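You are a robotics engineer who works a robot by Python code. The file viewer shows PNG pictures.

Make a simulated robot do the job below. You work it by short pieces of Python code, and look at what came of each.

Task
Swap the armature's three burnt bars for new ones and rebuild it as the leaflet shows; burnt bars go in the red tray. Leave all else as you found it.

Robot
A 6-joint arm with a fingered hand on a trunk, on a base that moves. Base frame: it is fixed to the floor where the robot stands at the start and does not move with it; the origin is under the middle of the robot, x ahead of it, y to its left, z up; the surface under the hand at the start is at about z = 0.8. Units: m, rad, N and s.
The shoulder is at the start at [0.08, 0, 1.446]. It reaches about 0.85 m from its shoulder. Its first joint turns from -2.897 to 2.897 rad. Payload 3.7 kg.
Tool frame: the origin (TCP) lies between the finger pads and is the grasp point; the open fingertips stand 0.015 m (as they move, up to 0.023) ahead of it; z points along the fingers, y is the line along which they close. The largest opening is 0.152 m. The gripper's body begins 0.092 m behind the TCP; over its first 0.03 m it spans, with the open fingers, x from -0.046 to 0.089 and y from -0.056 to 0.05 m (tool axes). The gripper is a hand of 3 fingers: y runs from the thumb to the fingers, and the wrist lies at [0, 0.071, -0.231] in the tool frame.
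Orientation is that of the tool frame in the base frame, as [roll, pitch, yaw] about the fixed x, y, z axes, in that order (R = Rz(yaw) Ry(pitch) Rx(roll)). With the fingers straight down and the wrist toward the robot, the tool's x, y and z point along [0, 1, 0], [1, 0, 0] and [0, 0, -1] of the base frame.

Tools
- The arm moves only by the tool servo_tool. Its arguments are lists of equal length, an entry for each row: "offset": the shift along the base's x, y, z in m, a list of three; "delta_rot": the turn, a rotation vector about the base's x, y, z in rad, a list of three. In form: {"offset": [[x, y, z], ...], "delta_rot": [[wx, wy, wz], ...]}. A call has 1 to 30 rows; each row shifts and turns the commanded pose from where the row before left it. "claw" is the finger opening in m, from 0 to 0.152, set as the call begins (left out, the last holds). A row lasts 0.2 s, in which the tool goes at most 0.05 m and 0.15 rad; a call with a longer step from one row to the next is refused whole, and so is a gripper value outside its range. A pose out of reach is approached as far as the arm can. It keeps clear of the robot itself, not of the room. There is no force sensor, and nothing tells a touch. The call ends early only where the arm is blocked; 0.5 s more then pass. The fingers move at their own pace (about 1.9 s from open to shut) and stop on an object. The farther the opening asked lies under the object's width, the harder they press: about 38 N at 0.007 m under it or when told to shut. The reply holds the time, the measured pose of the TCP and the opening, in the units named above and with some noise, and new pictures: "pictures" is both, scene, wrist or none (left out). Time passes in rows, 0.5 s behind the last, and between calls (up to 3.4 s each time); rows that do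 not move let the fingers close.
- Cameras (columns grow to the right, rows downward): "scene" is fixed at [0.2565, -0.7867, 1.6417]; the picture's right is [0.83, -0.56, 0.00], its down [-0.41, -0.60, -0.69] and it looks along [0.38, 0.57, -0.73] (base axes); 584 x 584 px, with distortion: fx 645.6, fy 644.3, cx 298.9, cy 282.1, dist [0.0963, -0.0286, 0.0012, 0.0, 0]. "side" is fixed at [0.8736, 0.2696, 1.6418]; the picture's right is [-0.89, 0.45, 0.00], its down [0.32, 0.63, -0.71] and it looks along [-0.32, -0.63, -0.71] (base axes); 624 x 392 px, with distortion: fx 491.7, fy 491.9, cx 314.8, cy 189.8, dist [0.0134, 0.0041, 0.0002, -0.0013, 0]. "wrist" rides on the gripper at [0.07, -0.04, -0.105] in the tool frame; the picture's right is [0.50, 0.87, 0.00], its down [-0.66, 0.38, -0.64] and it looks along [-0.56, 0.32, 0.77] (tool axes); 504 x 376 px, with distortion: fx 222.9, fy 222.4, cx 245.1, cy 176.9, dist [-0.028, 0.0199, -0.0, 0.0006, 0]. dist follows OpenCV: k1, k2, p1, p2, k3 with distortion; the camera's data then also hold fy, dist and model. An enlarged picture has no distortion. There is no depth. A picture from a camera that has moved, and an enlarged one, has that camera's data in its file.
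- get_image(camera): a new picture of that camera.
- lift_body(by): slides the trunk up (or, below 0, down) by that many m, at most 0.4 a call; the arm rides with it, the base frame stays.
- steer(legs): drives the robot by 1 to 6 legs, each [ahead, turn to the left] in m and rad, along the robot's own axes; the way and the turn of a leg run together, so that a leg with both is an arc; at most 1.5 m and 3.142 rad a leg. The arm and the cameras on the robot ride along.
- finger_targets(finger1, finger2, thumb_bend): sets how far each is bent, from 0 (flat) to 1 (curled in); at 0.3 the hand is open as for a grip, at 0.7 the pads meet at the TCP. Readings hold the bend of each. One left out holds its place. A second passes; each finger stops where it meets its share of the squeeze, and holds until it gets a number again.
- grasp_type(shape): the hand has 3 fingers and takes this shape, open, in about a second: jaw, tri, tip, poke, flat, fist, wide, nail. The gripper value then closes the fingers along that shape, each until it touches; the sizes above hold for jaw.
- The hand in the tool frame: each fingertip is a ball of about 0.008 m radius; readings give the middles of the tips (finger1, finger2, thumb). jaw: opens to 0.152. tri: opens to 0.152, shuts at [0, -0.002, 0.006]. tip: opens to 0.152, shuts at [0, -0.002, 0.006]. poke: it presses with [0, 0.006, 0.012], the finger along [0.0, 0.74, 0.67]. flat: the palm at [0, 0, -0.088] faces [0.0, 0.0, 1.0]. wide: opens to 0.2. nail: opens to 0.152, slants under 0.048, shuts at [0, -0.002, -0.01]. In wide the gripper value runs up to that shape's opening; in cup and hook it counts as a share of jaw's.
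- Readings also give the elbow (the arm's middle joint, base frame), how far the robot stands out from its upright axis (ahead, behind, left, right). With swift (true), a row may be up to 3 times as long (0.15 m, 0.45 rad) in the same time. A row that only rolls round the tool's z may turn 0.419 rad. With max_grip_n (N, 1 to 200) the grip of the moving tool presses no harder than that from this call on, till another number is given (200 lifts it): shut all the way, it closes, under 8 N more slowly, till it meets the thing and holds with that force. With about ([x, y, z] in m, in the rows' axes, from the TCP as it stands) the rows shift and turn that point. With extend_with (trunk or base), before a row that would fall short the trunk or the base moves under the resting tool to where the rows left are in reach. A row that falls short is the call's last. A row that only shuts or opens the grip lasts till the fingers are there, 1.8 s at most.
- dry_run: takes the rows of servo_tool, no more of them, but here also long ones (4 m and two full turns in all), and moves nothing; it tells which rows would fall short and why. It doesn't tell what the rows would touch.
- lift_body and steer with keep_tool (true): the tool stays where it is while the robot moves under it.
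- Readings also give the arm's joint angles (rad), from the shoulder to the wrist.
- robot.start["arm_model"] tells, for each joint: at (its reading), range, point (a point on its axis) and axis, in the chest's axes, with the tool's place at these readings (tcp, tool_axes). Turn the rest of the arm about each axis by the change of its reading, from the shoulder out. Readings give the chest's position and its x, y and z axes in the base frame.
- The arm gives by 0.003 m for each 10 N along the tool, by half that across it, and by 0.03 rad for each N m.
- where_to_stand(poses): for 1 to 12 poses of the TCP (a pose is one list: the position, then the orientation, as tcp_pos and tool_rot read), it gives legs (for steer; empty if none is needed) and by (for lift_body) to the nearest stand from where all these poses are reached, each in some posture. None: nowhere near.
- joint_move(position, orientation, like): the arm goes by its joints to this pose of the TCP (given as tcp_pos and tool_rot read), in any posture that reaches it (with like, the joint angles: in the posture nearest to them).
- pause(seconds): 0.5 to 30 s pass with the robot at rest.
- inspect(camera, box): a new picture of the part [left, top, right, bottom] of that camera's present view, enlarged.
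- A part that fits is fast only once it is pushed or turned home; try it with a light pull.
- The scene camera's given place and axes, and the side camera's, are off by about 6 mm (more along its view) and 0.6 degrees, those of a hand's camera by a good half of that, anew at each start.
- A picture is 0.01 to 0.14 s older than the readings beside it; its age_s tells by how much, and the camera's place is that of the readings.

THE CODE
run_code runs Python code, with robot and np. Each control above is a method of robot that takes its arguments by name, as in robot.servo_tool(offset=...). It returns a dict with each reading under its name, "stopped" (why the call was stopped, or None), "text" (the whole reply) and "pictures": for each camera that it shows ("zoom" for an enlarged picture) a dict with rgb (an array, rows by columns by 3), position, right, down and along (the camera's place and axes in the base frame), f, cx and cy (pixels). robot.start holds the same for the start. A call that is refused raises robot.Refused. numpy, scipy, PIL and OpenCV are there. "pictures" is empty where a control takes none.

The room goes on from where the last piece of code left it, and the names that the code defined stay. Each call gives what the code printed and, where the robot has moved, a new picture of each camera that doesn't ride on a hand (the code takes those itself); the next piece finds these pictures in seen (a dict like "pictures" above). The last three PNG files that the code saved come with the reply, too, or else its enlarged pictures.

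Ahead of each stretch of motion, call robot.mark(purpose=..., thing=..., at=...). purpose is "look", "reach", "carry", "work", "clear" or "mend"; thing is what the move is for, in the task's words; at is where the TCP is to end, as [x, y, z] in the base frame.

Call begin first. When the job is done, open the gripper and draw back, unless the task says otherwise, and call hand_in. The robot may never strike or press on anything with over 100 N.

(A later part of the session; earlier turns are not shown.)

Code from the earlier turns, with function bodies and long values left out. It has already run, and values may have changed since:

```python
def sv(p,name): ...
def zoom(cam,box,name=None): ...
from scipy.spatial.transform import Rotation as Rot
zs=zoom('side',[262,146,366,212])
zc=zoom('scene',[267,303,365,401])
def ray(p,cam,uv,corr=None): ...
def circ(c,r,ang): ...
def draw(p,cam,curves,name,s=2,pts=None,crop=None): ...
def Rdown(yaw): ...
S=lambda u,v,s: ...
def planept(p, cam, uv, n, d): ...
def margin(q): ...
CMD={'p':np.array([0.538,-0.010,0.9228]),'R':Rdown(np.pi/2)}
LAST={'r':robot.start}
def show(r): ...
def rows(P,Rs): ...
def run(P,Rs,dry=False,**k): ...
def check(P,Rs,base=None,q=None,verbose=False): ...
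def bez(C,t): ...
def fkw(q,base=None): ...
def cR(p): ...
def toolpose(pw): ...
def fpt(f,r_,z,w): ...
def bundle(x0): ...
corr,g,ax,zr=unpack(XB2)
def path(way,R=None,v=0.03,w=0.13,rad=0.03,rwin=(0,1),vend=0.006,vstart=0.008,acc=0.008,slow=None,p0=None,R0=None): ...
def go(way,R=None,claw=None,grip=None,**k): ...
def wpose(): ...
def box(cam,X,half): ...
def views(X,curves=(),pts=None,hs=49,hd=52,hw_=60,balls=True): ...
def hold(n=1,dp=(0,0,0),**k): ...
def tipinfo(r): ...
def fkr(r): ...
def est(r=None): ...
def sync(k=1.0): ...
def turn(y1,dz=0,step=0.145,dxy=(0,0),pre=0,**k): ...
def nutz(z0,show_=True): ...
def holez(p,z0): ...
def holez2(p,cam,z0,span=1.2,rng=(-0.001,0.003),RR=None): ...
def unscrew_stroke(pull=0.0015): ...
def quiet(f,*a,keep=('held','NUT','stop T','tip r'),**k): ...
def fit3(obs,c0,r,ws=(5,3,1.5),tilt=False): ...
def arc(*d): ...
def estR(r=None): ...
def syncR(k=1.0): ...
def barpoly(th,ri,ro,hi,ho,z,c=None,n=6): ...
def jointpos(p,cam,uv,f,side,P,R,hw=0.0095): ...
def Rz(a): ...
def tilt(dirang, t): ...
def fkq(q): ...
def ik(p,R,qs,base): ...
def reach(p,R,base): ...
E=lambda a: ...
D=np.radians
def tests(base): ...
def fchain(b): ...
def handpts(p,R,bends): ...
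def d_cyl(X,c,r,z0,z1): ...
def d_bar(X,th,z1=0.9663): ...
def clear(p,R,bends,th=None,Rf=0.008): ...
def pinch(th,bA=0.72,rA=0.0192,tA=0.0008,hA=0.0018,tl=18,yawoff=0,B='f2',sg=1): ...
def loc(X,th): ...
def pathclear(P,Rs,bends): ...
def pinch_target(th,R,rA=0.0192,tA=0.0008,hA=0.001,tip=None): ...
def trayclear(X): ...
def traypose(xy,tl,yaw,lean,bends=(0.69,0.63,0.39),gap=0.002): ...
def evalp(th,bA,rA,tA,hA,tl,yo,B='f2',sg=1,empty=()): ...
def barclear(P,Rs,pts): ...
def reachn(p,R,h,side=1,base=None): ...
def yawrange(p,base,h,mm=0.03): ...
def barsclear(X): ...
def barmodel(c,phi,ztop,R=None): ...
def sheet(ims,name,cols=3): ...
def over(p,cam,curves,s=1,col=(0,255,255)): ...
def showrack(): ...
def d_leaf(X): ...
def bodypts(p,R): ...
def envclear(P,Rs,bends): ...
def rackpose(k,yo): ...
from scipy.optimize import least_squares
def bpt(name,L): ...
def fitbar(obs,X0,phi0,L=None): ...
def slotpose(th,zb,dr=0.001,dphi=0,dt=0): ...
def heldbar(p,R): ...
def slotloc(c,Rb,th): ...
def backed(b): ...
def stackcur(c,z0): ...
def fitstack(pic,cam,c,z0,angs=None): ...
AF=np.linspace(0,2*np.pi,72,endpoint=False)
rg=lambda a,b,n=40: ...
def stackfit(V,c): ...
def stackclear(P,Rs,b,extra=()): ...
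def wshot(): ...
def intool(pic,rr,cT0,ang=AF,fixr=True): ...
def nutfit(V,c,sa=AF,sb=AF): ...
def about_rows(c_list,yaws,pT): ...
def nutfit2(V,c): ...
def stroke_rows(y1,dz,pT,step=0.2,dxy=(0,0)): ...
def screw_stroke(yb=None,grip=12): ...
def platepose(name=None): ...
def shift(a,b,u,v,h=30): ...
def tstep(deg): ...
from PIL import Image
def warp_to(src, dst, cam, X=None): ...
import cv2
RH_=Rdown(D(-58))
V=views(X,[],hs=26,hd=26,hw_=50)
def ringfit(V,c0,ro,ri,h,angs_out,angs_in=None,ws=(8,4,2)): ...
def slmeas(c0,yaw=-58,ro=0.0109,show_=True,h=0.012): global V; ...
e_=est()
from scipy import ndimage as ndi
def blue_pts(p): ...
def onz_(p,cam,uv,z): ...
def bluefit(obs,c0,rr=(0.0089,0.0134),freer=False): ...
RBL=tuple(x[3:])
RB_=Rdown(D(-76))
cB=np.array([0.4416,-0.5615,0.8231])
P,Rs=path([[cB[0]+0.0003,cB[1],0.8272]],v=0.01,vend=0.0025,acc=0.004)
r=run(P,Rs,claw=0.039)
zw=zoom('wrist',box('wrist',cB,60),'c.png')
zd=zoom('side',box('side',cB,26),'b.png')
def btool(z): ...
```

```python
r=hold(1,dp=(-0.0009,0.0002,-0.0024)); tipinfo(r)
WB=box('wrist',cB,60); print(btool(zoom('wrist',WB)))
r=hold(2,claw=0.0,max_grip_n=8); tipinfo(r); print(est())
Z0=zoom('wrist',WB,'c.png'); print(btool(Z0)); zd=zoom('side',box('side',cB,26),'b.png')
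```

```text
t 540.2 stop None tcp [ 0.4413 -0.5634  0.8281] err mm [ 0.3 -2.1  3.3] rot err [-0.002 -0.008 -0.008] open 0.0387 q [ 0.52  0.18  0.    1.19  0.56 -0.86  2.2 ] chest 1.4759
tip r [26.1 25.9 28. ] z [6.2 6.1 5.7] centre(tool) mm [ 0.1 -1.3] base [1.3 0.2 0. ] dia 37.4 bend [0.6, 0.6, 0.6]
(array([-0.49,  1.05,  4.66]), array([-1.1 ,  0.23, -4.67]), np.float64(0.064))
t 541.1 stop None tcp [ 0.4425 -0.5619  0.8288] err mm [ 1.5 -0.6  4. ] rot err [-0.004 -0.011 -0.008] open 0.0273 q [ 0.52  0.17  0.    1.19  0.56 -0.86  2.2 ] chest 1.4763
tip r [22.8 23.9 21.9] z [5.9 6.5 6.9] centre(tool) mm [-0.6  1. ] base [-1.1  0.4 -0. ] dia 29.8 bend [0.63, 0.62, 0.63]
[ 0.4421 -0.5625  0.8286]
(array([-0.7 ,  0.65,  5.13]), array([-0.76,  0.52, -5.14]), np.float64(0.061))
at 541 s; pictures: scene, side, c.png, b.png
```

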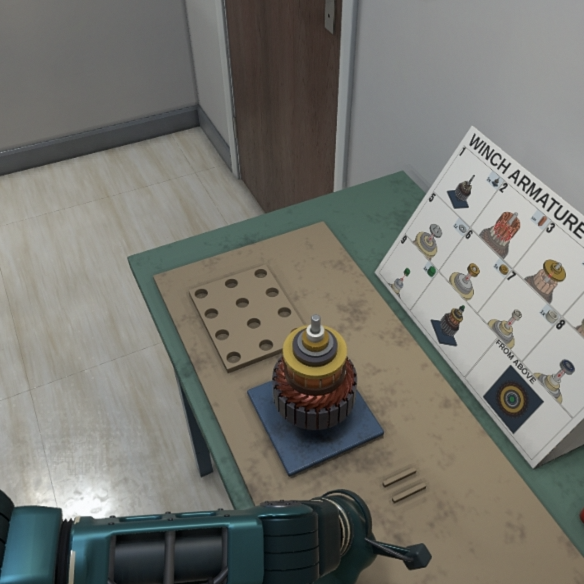

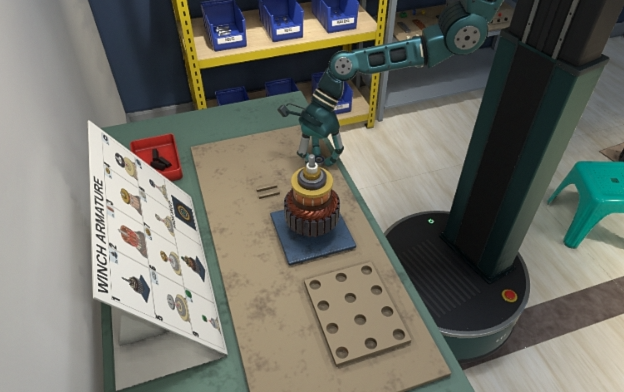

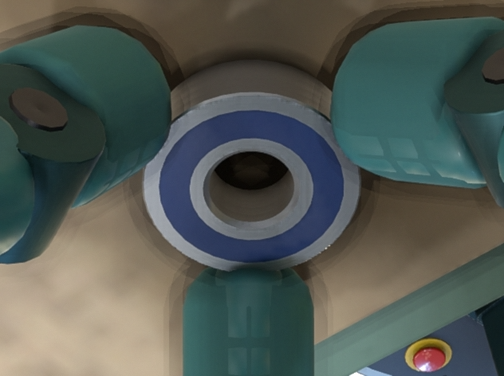

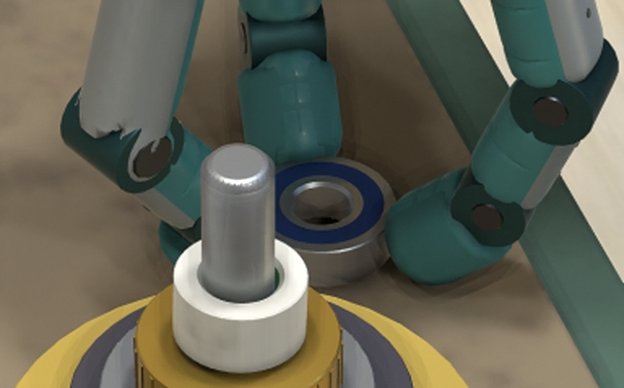

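```python
robot.mark(purpose="carry",thing="bearing",at=[0.5605,-0.3627,1.024])
P=[CMD['p']+[0.0007*min(1,z/0.004),-0.0005*min(1,z/0.004),z] for z in(0.002,0.004,0.006,0.009,0.012)]
r=run(P,[CMD['R']]*len(P)); tipinfo(r); print(est())
Z1=zoom('wrist',WB); print(btool(Z1)); sheet([Z0['rgb'],Z1['rgb']],'c.png',2); zd=zoom('side',box('side',cB,26),'b.png')
```

```text
t 542.4 stop None tcp [ 0.4414 -0.5632  0.8365] err mm [-0.3 -1.4 -0.3] rot err [ 0.    -0.005 -0.008] open 0.0289 q [ 0.53  0.16  0.    1.24  0.55 -0.9   2.22] chest 1.4765
tip r [21.  22.6 21.6] z [5.5 4.4 6.2] centre(tool) mm [-0.9  0.1] base [-0.3  0.9 -0. ] dia 27.4 bend [0.64, 0.63, 0.63]
[ 0.4415 -0.5628  0.8369]
(array([-0.77,  0.44,  3.88]), array([-0.59,  0.64, -3.89]), np.float64(0.111))
at 542 s; pictures: scene, side, c.png, b.png
```

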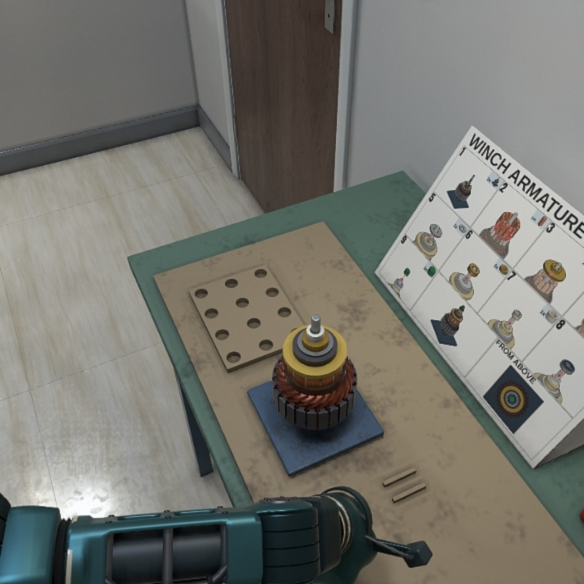

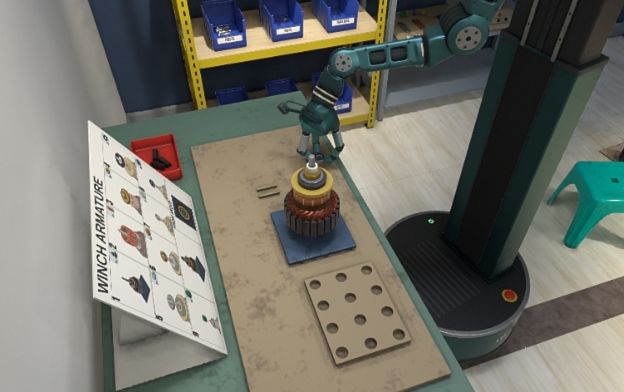

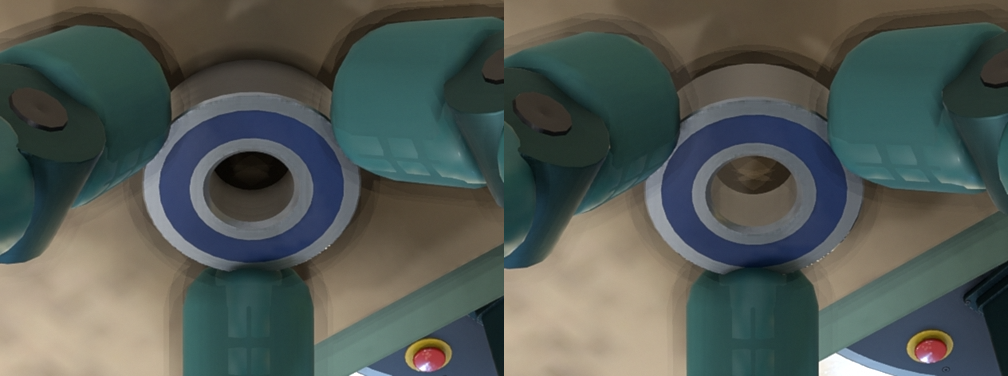

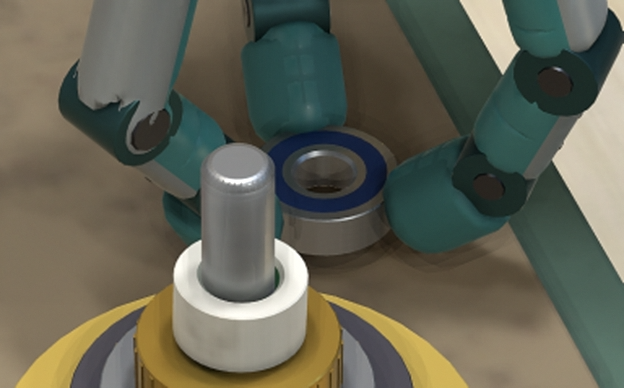

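```python
def bluefit_t(obs,c0,rr=None,t0=(0,0)):
    rr=RBL if rr is None else rr
    Q=[]
    for p,cam in obs:
        C,d=ray(p,cam,blue_pts(p)); Q.append((C,d))
    def f(x):
        n=np.array([x[3],x[4],1]); n/=np.linalg.norm(n); o=[]
        for C,d in Q:
            X=C+d*(((x[:3]-C)@n)/(d@n))[:,None]; dd=np.linalg.norm(X-x[:3],axis=1)
            o.append(np.where(abs(dd-rr[0])<abs(dd-rr[1]),dd-rr[0],dd-rr[1])*1e3)
        return np.concatenate(o)
    x=np.r_[c0,t0]
    for fs in(1.0,0.3,0.1): x=least_squares(f,x,loss='cauchy',f_scale=fs,x_scale=[1e-3]*3+[0.05]*2).x
    return x[:3],x[3:],round(np.median(abs(f(x))),3)
r=robot.pause(seconds=1.0); show(r); tipinfo(r)
Z2=zoom('wrist',WB); zd=zoom('side',box('side',cB+[0,0,0.01],26))
print(btool(Z2))
for Z in(Z0,Z1,Z2):
    pz,Rz=toolpose(Z); c,t,e=bluefit_t([(Z,'wrist')],pz+Rz@[0,0,0.004]); print((Rz.T@(c-pz)*1e3).round(2),np.degrees(t).round(1),e)
print('side',bluefit_t([(zd,'side')],cB+[0,0,0.01]))
c,t,e=bluefit_t([(Z2,'wrist'),(zd,'side')],cB+[0,0,0.01]); print(c,np.degrees(t),e)
sheet([Z1['rgb'],Z2['rgb']],'c.png',2)
```

```text
t 543.4 stop None tcp [ 0.441  -0.563   0.8361] err mm [-0.7 -1.2 -0.7] rot err [-0.    -0.003 -0.008] open 0.0289 q [ 0.53  0.16  0.    1.24  0.55 -0.9   2.22] chest 1.4765
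tip r [21.  22.6 21.6] z [5.5 4.4 6.2] centre(tool) mm [-0.9  0.1] base [-0.3  0.9 -0. ] dia 27.4 bend [0.64, 0.63, 0.63]
(array([-0.76,  0.44,  3.87]), array([-0.59,  0.63, -3.87]), np.float64(0.149))
[-0.7   0.65  5.14] [0.1 0.1] 0.062
[-0.79  0.46  3.93] [ 0.1 -0. ] 0.115
[-0.84  0.49  4.  ] [ 0.1 -0.2] 0.14
side (array([ 0.4378, -0.5662,  0.8272]), array([-0.0033,  0.0015]), np.float64(0.102))
[ 0.4397 -0.5612  0.832 ] [ 0.9233 -0.4747] 0.459
at 543 s; pictures: scene, side, c.png
```

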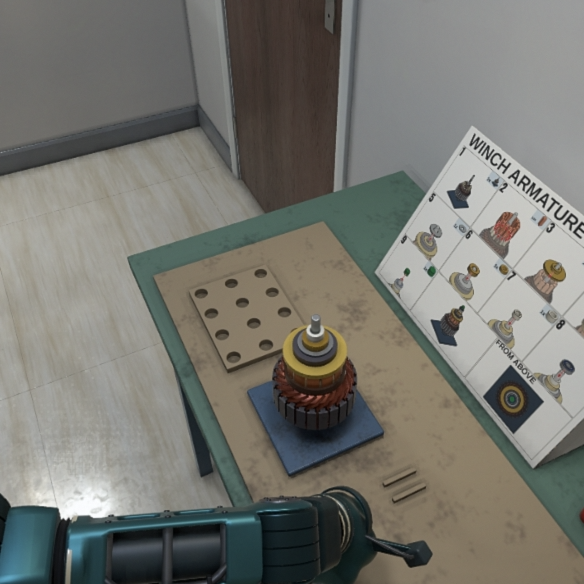

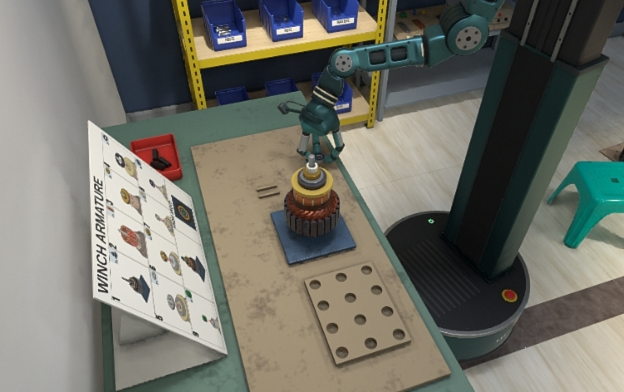

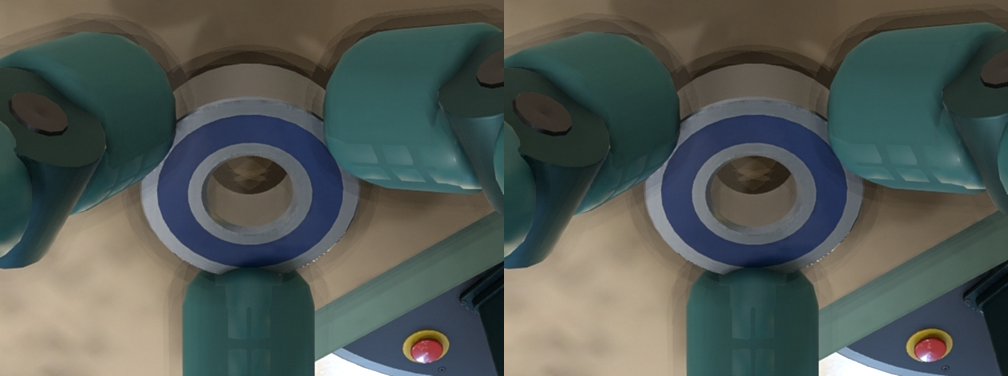

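```python
hov=np.array([ax[0]+0.0005,ax[1]+0.0002,1.052])
P,Rs=path([[cB[0],cB[1],1.055],[hov[0],hov[1],1.078],hov],RH_,v=0.032,rad=[0.11,0.022],rwin=(0.15,0.85),slow=(0.0,0.02,0.02,0.012),vstart=0.005,vend=0.004,acc=0.005)
check(P,Rs); envclear(P,Rs,(0.63,)*3)
r=run(P,Rs); tipinfo(r); e_=est(); print(e_)
def bmeas(c0,show_=True):
    global V
    X=np.array([*ax,c0[2]-0.008]); V={cam:zoom(cam,box(cam,X,26)) for cam in('scene','side')}
    # mask the blue base plate out by keeping only points near the expected ring
    c,t,e=bluefit_t([(V['scene'],'scene'),(V['side'],'side')],c0)
    print('top centre',c,'off mm',((c[:2]-ax)*1e3).round(2),'tilt deg',np.degrees(t).round(1),'res',e)
    V['wrist']=zoom('wrist',WB); print('in tool',btool(V['wrist']))
    if show_:
        for cam,nm,s in(('scene','a.png',1.4),('side','b.png',1.5)):
            draw(V[cam],cam,[circ(c,RBL[1],AF),circ(c,0.016,AF),circ(c-[0,0,0.01],0.016,AF)],nm,s)
        sv(V['wrist'],'c.png')
    return c
c=bmeas(e_+[-0.0008,0.0004,-0.0039])
```

```text
Traceback (most recent call last):
  File "code206", line 3, in <module>
    check(P,Rs); envclear(P,Rs,(0.63,)*3)
    ~~~~~^^^^^^
  File "code19", line 23, in check
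    q,e=ik(p,R,q,base); m,j=margin(q); out.append((m,j,e,q[3]))
        ~~^^^^^^^^^^^^
  File "code61", line 14, in ik
    Rb=Rz(base[2]); pl=Rb.T@(np.array(p)-[base[0],base[1],base[3]]); Rl=Rb.T@R; q=np.array(qs,float).copy()
TypeError: 'numpy.ndarray' object is not callable
at 543 s; pictures: none, as the robot has not moved
```

```python
def Rz(a): return Rot.from_euler('z',a).as_matrix()
import types,dis
mine=set('e d c t x a b w z n0 s0 s1 s00 V Z0 Z1 Z2 Z B0 zb zd zw zz z1 z2 PK SL gaps hov tgt dxy RB_ RH_ Rs_ pz k v p n f X x0 cB RBL BZ0 c0 e_ r0 p_ cam nm s WB'.split())
def gl(co):
    o={i.argval for i in dis.get_instructions(co) if i.opname=='LOAD_GLOBAL'}
    for k_ in co.co_consts:
        if isinstance(k_,types.CodeType): o|=gl(k_)
    return o
for nme,fn in list(globals().items()):
    if isinstance(fn,types.FunctionType) and fn.__globals__ is globals():
        o=gl(fn.__code__)
        if o&mine: print(nme,o&mine)
        if 'Rz' in o: print(nme,'uses Rz')
print(fkr(LAST['r'])[0],LAST['r']['tcp_pos']); check(P,Rs); envclear(P,Rs,(0.63,)*3)
```

```text
ik uses Rz
fitbar uses Rz
slotpose uses Rz
wshot {'WB'}
slmeas {'V'}
btool {'RBL'}
bluefit_t {'RBL'}
[ 0.4417 -0.5627  0.8366] [0.441, -0.563, 0.8361]
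rows 19 min margin 0.275 joint 7 row 16, max err 0.0000, min elbow 1.28 end q [ 0.01  0.49  0.    1.57  0.31 -1.43  2.71]
{'leaf': 276, 'shaft body': 81, 'shaft fing': 11}
at 543 s; pictures: none, as the robot has not moved
```

```python
r=run(P,Rs); tipinfo(r); e_=est(); print(e_)
def bmeas(c0,show_=True):
    global V
    X=np.array([*ax,c0[2]-0.008]); V={cam:zoom(cam,box(cam,X,26)) for cam in('scene','side')}
    c,t,e=bluefit_t([(V['scene'],'scene'),(V['side'],'side')],c0)
    print('top centre',c,'off mm',((c[:2]-ax)*1e3).round(2),'tilt deg',np.degrees(t).round(1),'res',e)
    V['wrist']=zoom('wrist',WB)
    try: print('in tool',btool(V['wrist']))
    except Exception as ex: print(ex)
    if show_:
        for cam,nm,s in(('scene','a.png',1.4),('side','b.png',1.5)):
            draw(V[cam],cam,[circ(c,RBL[1],AF),circ(c,0.016,AF),circ(c-[0,0,0.01],0.016,AF)],nm,s)
        sv(V['wrist'],'c.png')
    return c
c=bmeas(e_+[-0.0008,0.0004,-0.0039])
```

```text
t 547.7 stop None tcp [ 0.5609 -0.3637  1.0494] err mm [-0.1 -1.2 -2.6] rot err [ 0.002  0.002 -0.015] open 0.0289 q [ 0.01  0.49  0.    1.56  0.3  -1.42  2.72] chest 1.4765
tip r [20.7 22.5 21.6] z [5.5 5.3 6.2] centre(tool) mm [-1.1 -0. ] base [-0.5  0.9  0. ] dia 27.2 bend [0.64, 0.63, 0.63]
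[ 0.5611 -0.3636  1.0504]
top centre [ 0.5604 -0.3629  1.0467] off mm [-0.14 -0.23] tilt deg [ 0.2 -0.1] res 0.066
in tool (array([-0.63,  0.3 ,  3.75]), array([-0.58,  0.4 , -3.75]), np.float64(0.051))
at 548 s; pictures: scene, side, a.png, b.png, c.png
```

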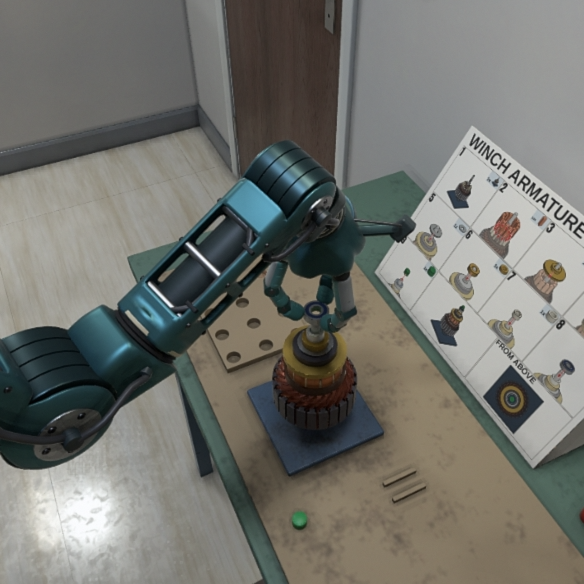

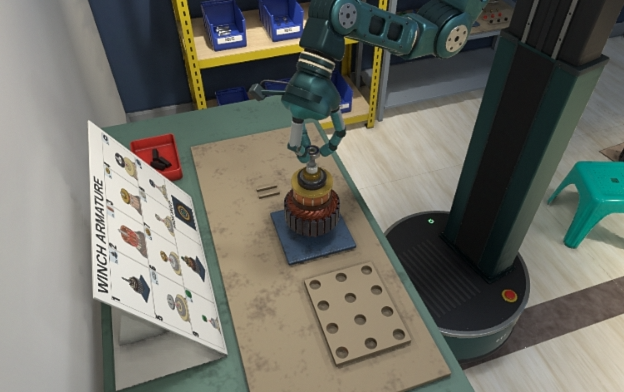

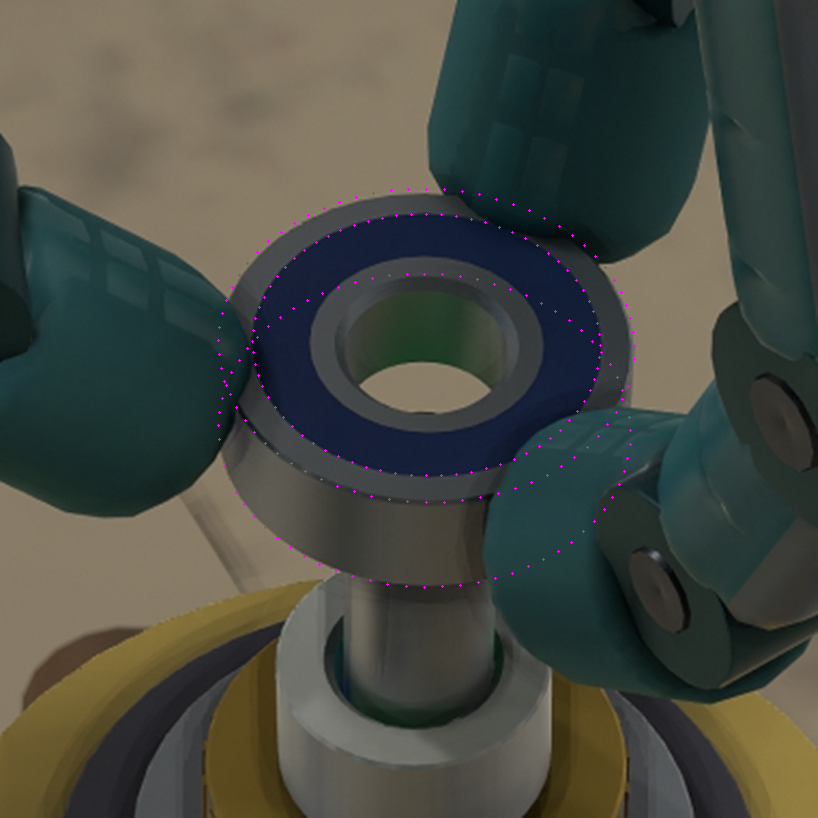

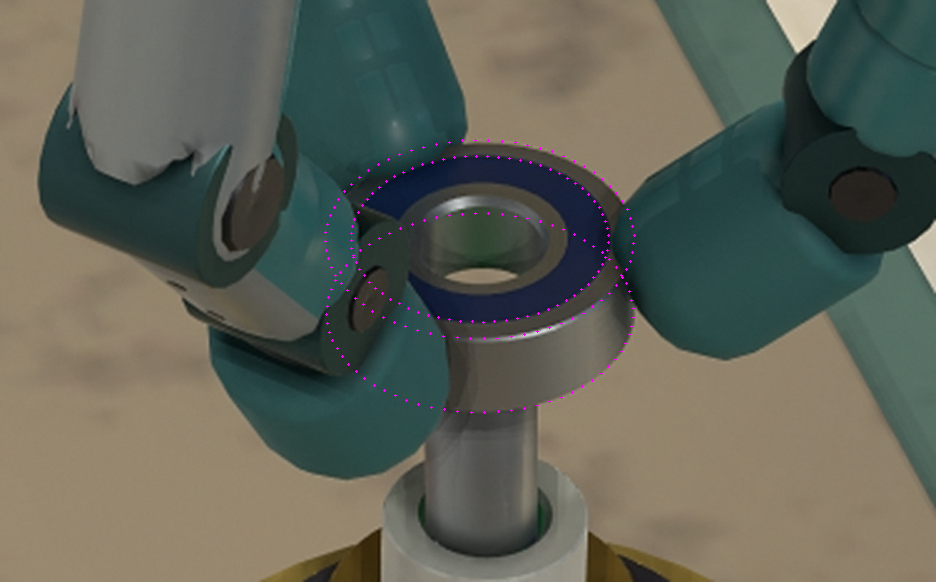

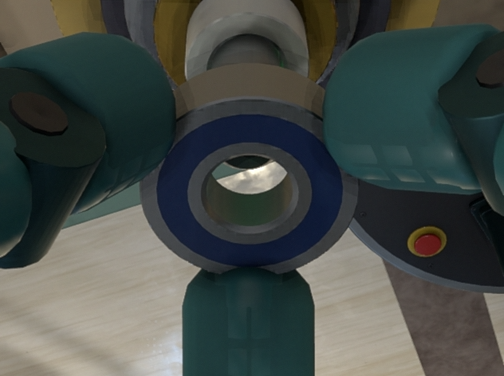

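```python
P=[CMD['p']+[0,0.0001,-z] for z in(0.002,0.004,0.0056,0.0072,0.009)]
r=run(P,[CMD['R']]*len(P)); tipinfo(r); e_=est(); print(e_)
c=bmeas(e_+[-0.0006,0.0004,-0.0038])
```

```text
t 549.2 stop None tcp [ 0.5618 -0.3625  1.0418] err mm [ 0.8 -0.1 -1.2] rot err [ 0.002  0.002 -0.015] open 0.0295 q [ 0.01  0.48  0.    1.54  0.3  -1.39  2.72] chest 1.4765
tip r [20.7 23.2 21.6] z [5.5 5.1 6.2] centre(tool) mm [-1.4  0.2] base [-0.9  1.1  0. ] dia 27.7 bend [0.64, 0.63, 0.63]
[ 0.5617 -0.3627  1.0424]
top centre [ 0.561  -0.3625  1.0379] off mm [0.43 0.22] tilt deg [0.5 0.6] res 0.062
in tool (array([-0.72,  0.35,  3.65]), array([-0.67,  0.45, -3.65]), np.float64(0.055))
at 549 s; pictures: scene, side, a.png, b.png, c.png
```

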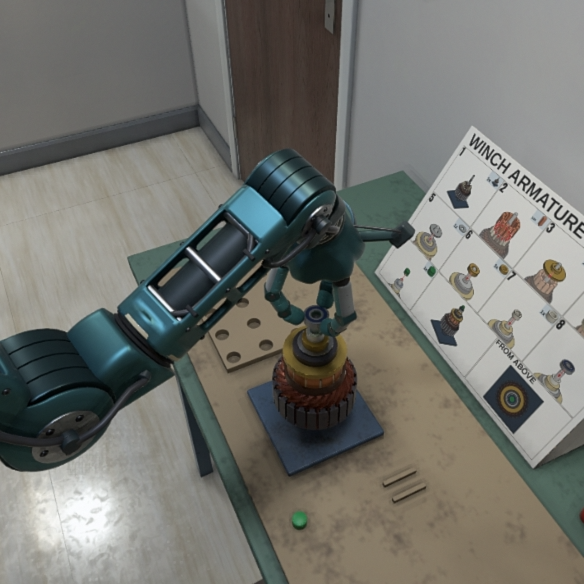

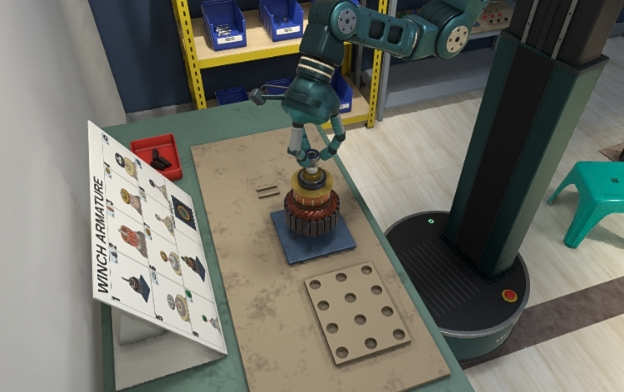

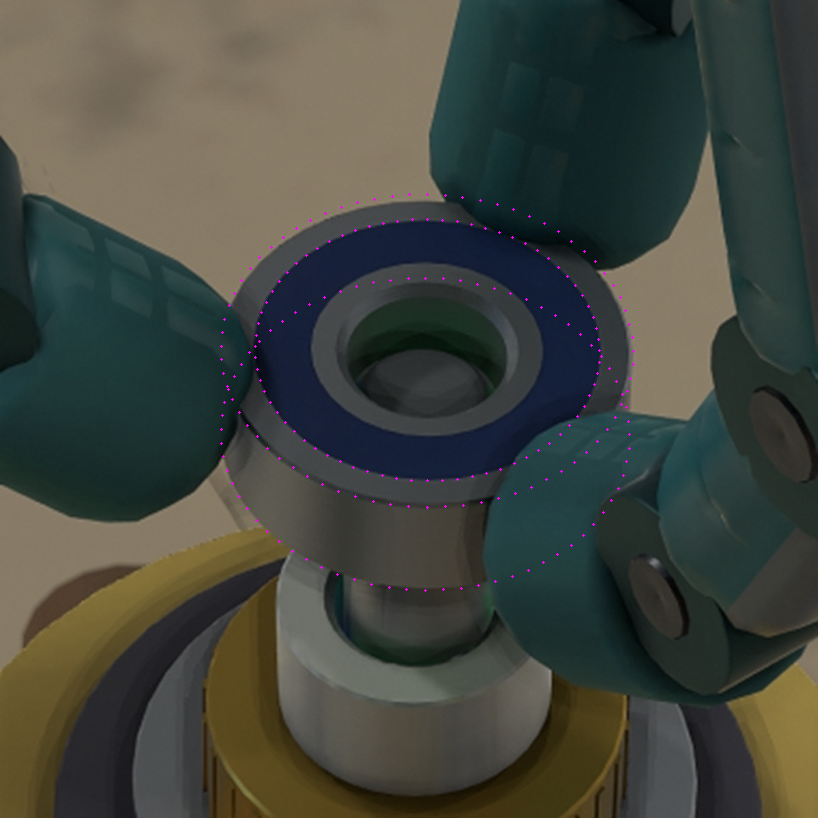

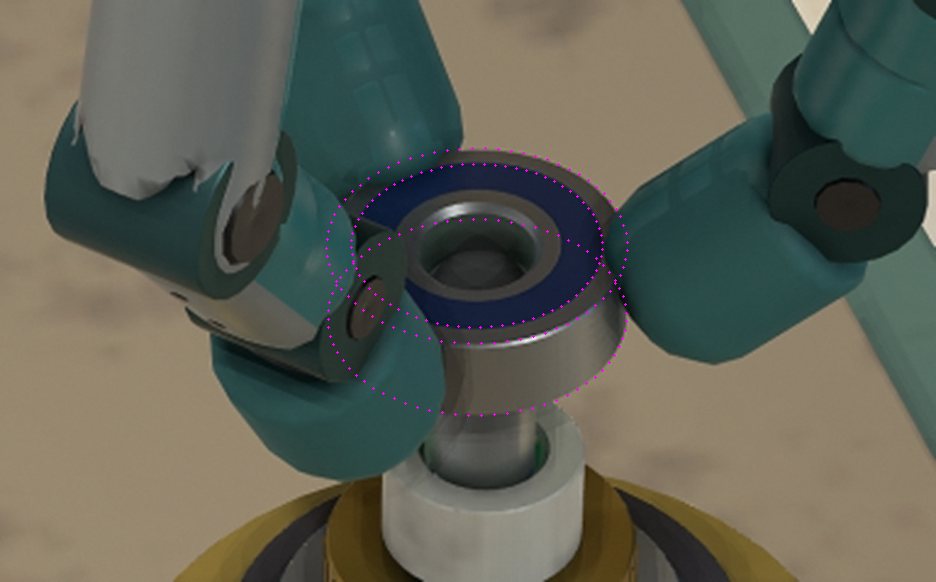

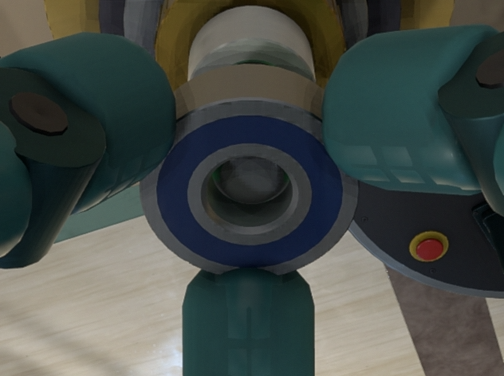

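```python
P,Rs=path([CMD['p']+[-0.0006,-0.0003,-0.003],CMD['p']+[-0.0006,-0.0003,-0.0190]],v=0.005,vstart=0.002,vend=0.002,acc=0.0015,rad=0.002)
r=run(P,Rs); tipinfo(r); e_=est(); print(e_)
c=bmeas(np.r_[ax,e_[2]-0.004])
```

```text
t 550.9 stop None tcp [ 0.5597 -0.3631  1.0239] err mm [-0.7 -0.4 -0.1] rot err [ 0.003  0.    -0.015] open 0.0293 q [ 0.01  0.46  0.    1.5   0.3  -1.33  2.7 ] chest 1.4765
tip r [20.7 22.8 21.6] z [5.5 5.7 6.2] centre(tool) mm [-1.2  0.1] base [-0.7  1.   0. ] dia 27.5 bend [0.64, 0.63, 0.63]
[ 0.5608 -0.3634  1.0245]
top centre [ 0.5602 -0.3628  1.0201] off mm [-0.28 -0.14] tilt deg [-0.3  0. ] res 0.062
in tool (array([-0.73,  0.26,  3.71]), array([-0.6,  0.5, -3.7]), np.float64(0.047))
at 551 s; pictures: scene, side, a.png, b.png, c.png
```

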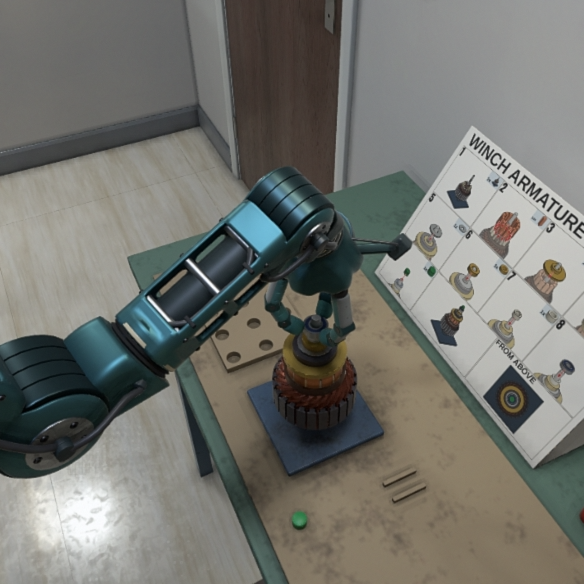

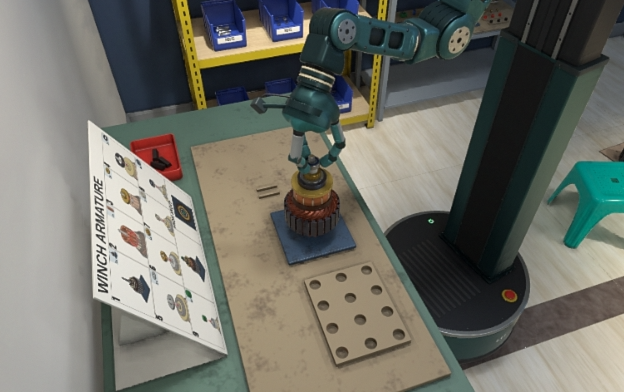

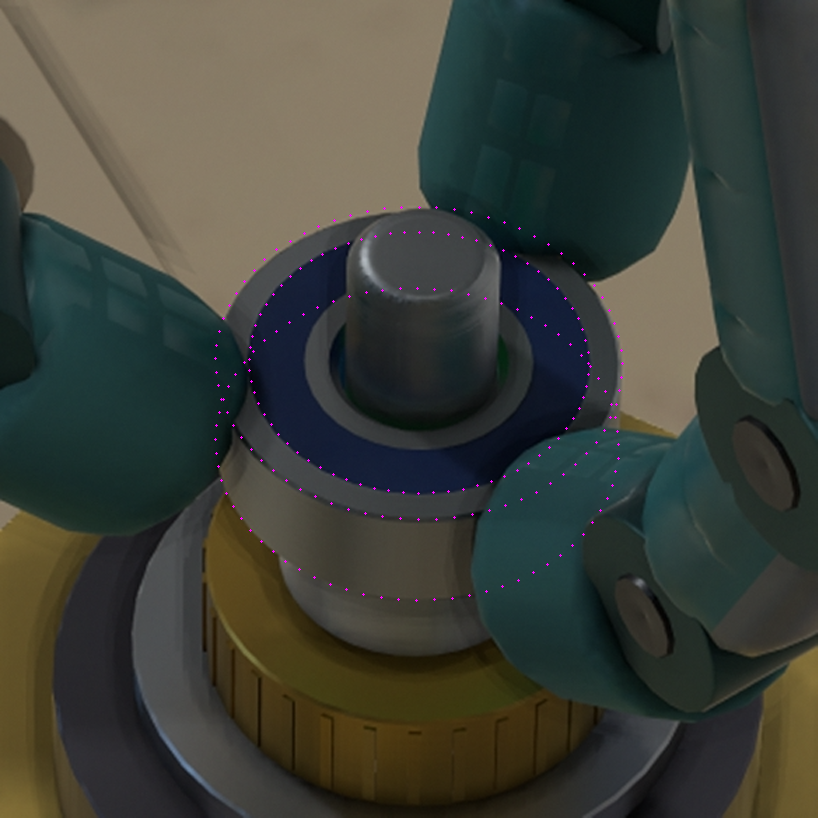

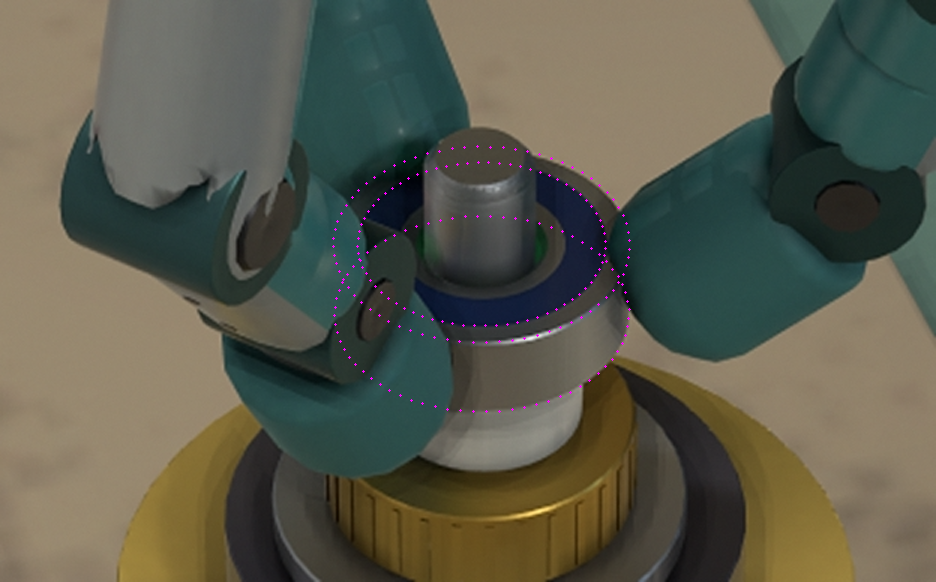

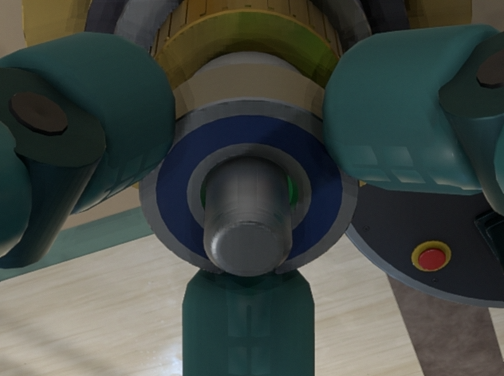

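```python
robot.mark(purpose="work",thing="bearing",at=[0.5605,-0.3627,1.021])
P=[CMD['p']+[0.0002,0.0001,-z] for z in(0.0015,0.003,0.0042,0.0045)]
r=run(P,[CMD['R']]*len(P)); tipinfo(r); e_=est(); print(e_)
c=bmeas(np.r_[ax,1.0192])
```

```text
t 552.2 stop None tcp [ 0.5615 -0.364   1.0214] err mm [ 0.9 -1.4  1.9] rot err [ 0.002 -0.003 -0.014] open 0.0299 q [ 0.01  0.46  0.    1.49  0.31 -1.32  2.69] chest 1.476
tip r [20.7 22.8 21.6] z [5.5 5.7 6.2] centre(tool) mm [-1.2  0.1] base [-0.7  1.  -0. ] dia 27.5 bend [0.64, 0.63, 0.63]
[ 0.5621 -0.3632  1.0217]
top centre [ 0.5606 -0.3627  1.0191] off mm [0.04 0.02] tilt deg [-0.1 -0. ] res 0.053
in tool (array([-0.6 ,  0.28,  2.82]), array([-0.54,  0.38, -2.83]), np.float64(0.044))
at 552 s; pictures: scene, side, a.png, b.png, c.png
```

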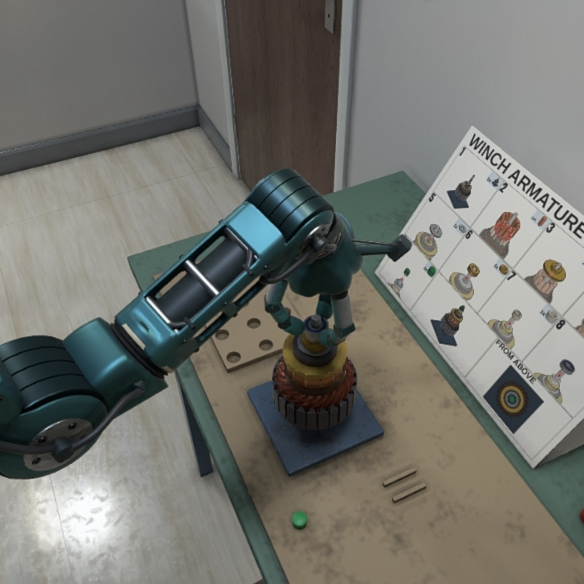

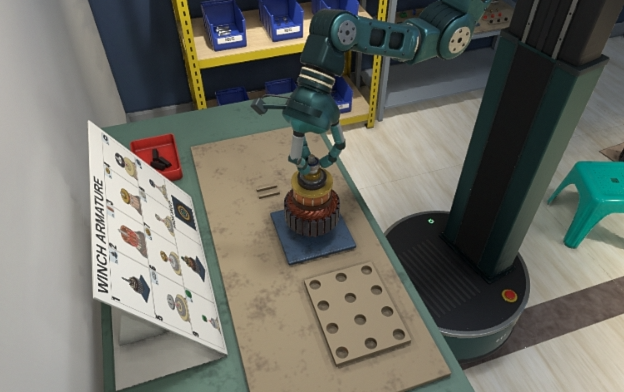

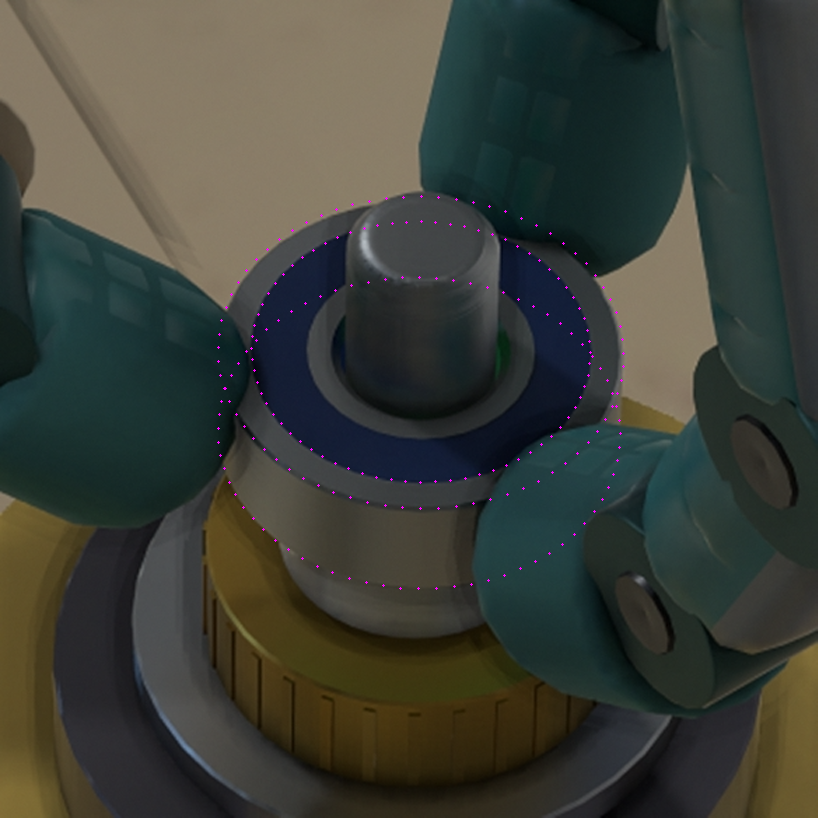

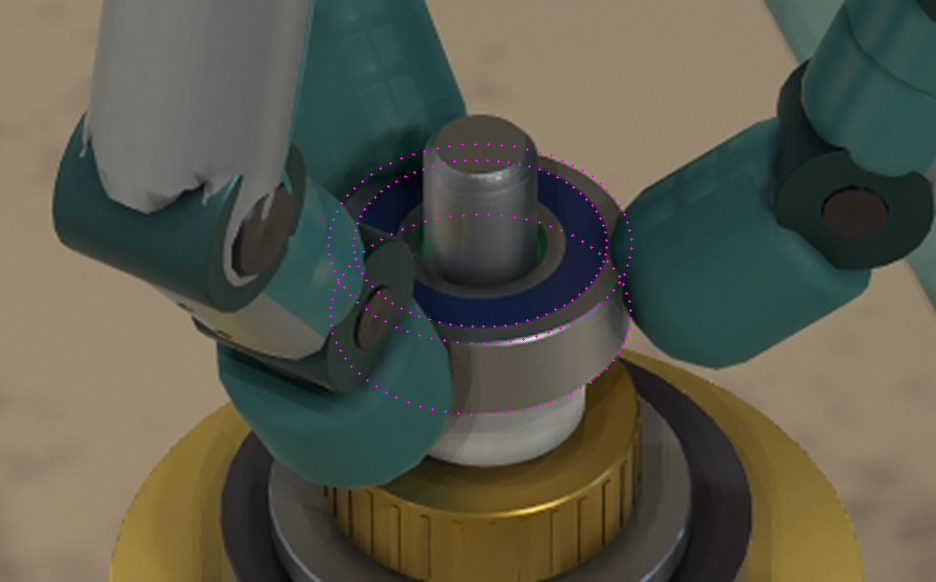

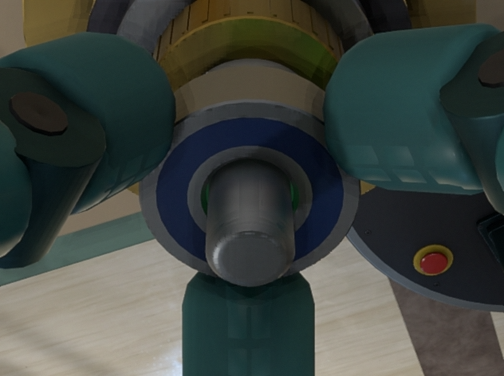

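```python
P=[CMD['p']+[-0.0004,0.0002,z] for z in(0.002,0.0037,0.0045)]
r=run(P,[CMD['R']]*len(P)); tipinfo(r); e_=est(); print(e_)
c=bmeas(np.r_[ax,1.0195])
```

```text
t 553.3 stop None tcp [ 0.5615 -0.3639  1.0223] err mm [ 1.3 -1.5 -1.7] rot err [ 0.001 -0.001 -0.015] open 0.0289 q [ 0.01  0.46  0.    1.51  0.3  -1.33  2.7 ] chest 1.4762
tip r [20.5 21.5 21.6] z [5.3 5.2 6.2] centre(tool) mm [-0.6 -0.4] base [0.  0.7 0. ] dia 26.5 bend [0.63, 0.63, 0.63]
[ 0.5609 -0.3638  1.0231]
top centre [ 0.5606 -0.3627  1.0192] off mm [ 0.03 -0.02] tilt deg [-0.3 -0.1] res 0.062
in tool (array([-0.4 ,  0.02,  4.04]), array([-0.23,  0.33, -4.04]), np.float64(0.045))
at 553 s; pictures: scene, side, a.png, b.png, c.png
```

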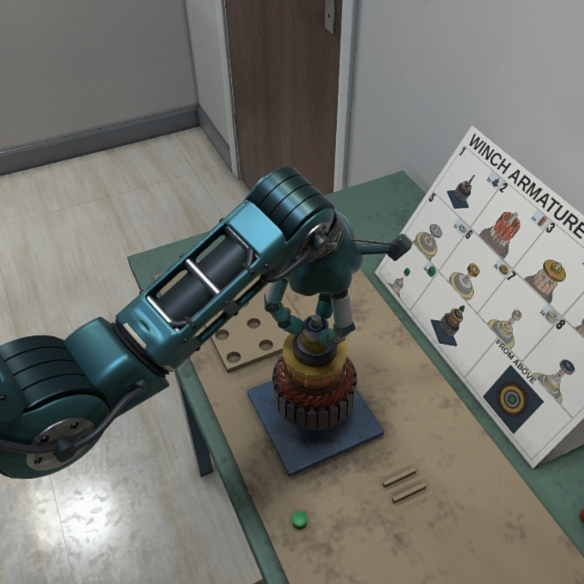

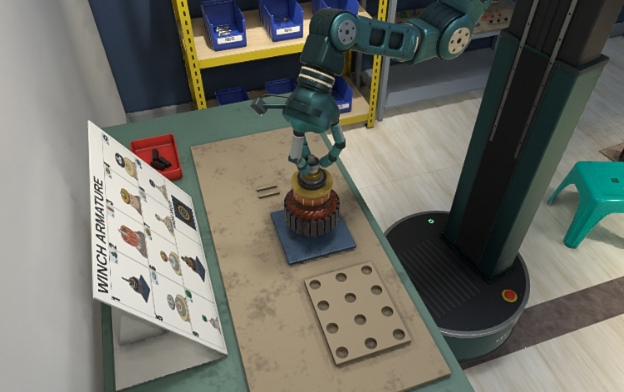

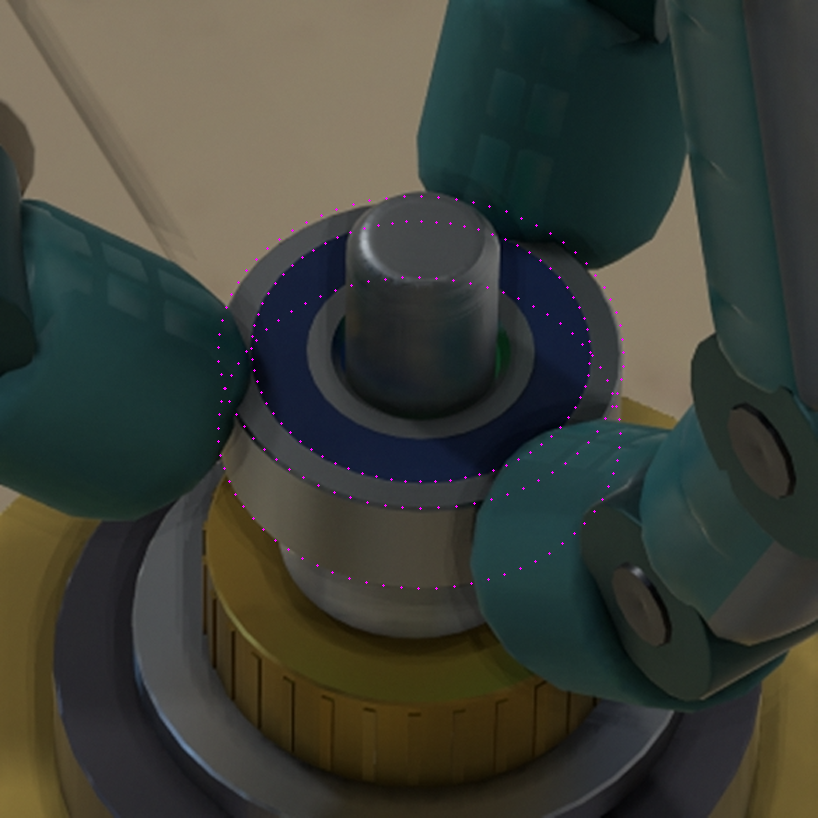

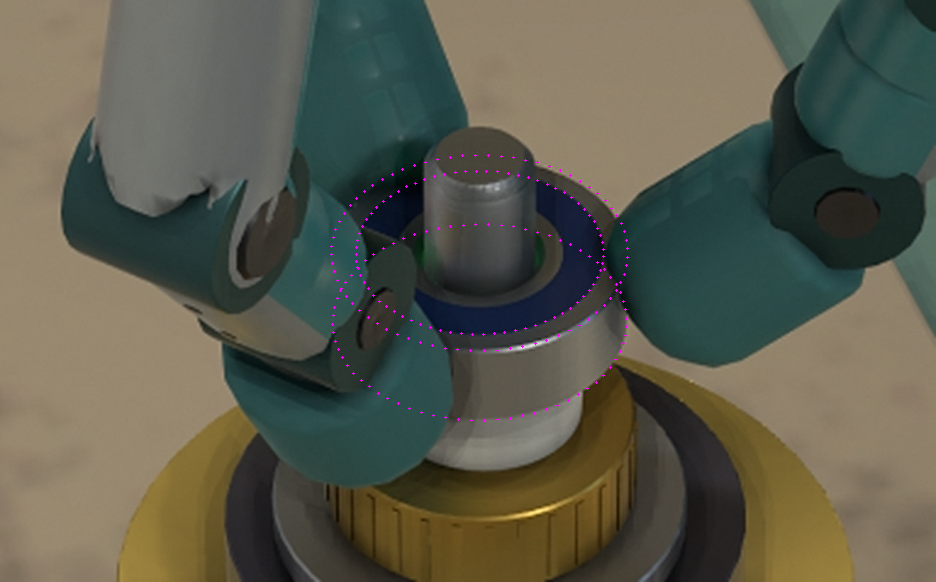

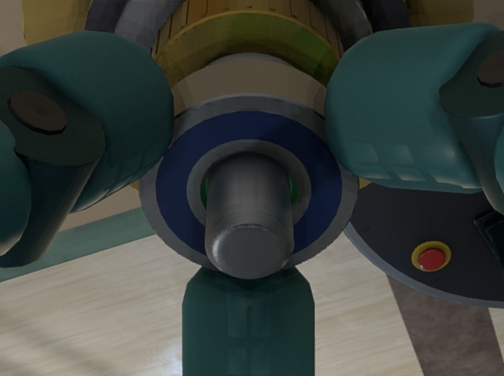

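```python
robot.mark(purpose="clear",thing="bearing",at=[0.5605,-0.3627,1.06])
r=hold(1,max_grip_n=3); r=hold(1,claw=0.044); tipinfo(r)
c=bmeas(np.r_[ax,1.0192],show_=False)
CP=np.array([0.455,-0.482,0.825])
zp=zoom('scene',box('scene',CP-[0,0,0.004],26))
def green_pts(p):
    im=p['rgb'].astype(float); g=(im[...,1]-0.5*(im[...,0]+im[...,2]))/(im.sum(2)/3+15); g=ndi.gaussian_filter(g,0.8)
    m=(g>0.33)&(im[...,1]>1.25*im[...,2]); m=ndi.binary_fill_holes(ndi.binary_opening(m,iterations=2)); lab,n=ndi.label(m); sz=ndi.sum(m,lab,range(1,n+1)); keep=ndi.binary_fill_holes(lab==1+np.argmax(sz))
    cs,_=cv2.findContours(keep.astype(np.uint8),cv2.RETR_EXTERNAL,cv2.CHAIN_APPROX_NONE); return cs[0][:,0,:].astype(float)
q=green_pts(zp); im=zp['rgb'].copy(); im[q[:,1].astype(int),q[:,0].astype(int)]=[255,0,255]
q0=green_pts(zc); im0=zc['rgb'].copy(); im0[q0[:,1].astype(int),q0[:,0].astype(int)]=[255,0,255]
q1=green_pts(zs); im1=zs['rgb'].copy(); im1[q1[:,1].astype(int),q1[:,0].astype(int)]=[255,0,255]
sheet([im,im0],'a.png',2); Image.fromarray(im1).resize((1248,776)).save('b.png')
```

```text
t 554.0 stop None tcp [ 0.5613 -0.3638  1.0227] err mm [ 1.1 -1.4 -1.3] rot err [ 0.003 -0.    -0.015] open 0.0276 q [ 0.01  0.46  0.    1.51  0.3  -1.33  2.7 ] chest 1.4762
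t 555.3 stop None tcp [ 0.5606 -0.3625  1.0223] err mm [ 0.4 -0.1 -1.7] rot err [ 0.003 -0.    -0.015] open 0.0437 q [ 0.01  0.46  0.    1.51  0.3  -1.33  2.7 ] chest 1.4756
tip r [29.2 30.4 30.2] z [4.9 5.9 6.5] centre(tool) mm [-0.7 -0.3] base [-0.1  0.8  0. ] dia 43.9 bend [0.59, 0.59, 0.58]
top centre [ 0.5605 -0.3626  1.0191] off mm [0.02 0.02] tilt deg [-0.1 -0.1] res 0.049
in tool (array([ 0.54, -0.64,  4.54]), array([ 0.82, -0.12, -4.54]), np.float64(0.039))
at 555 s; pictures: scene, side, a.png, b.png
```

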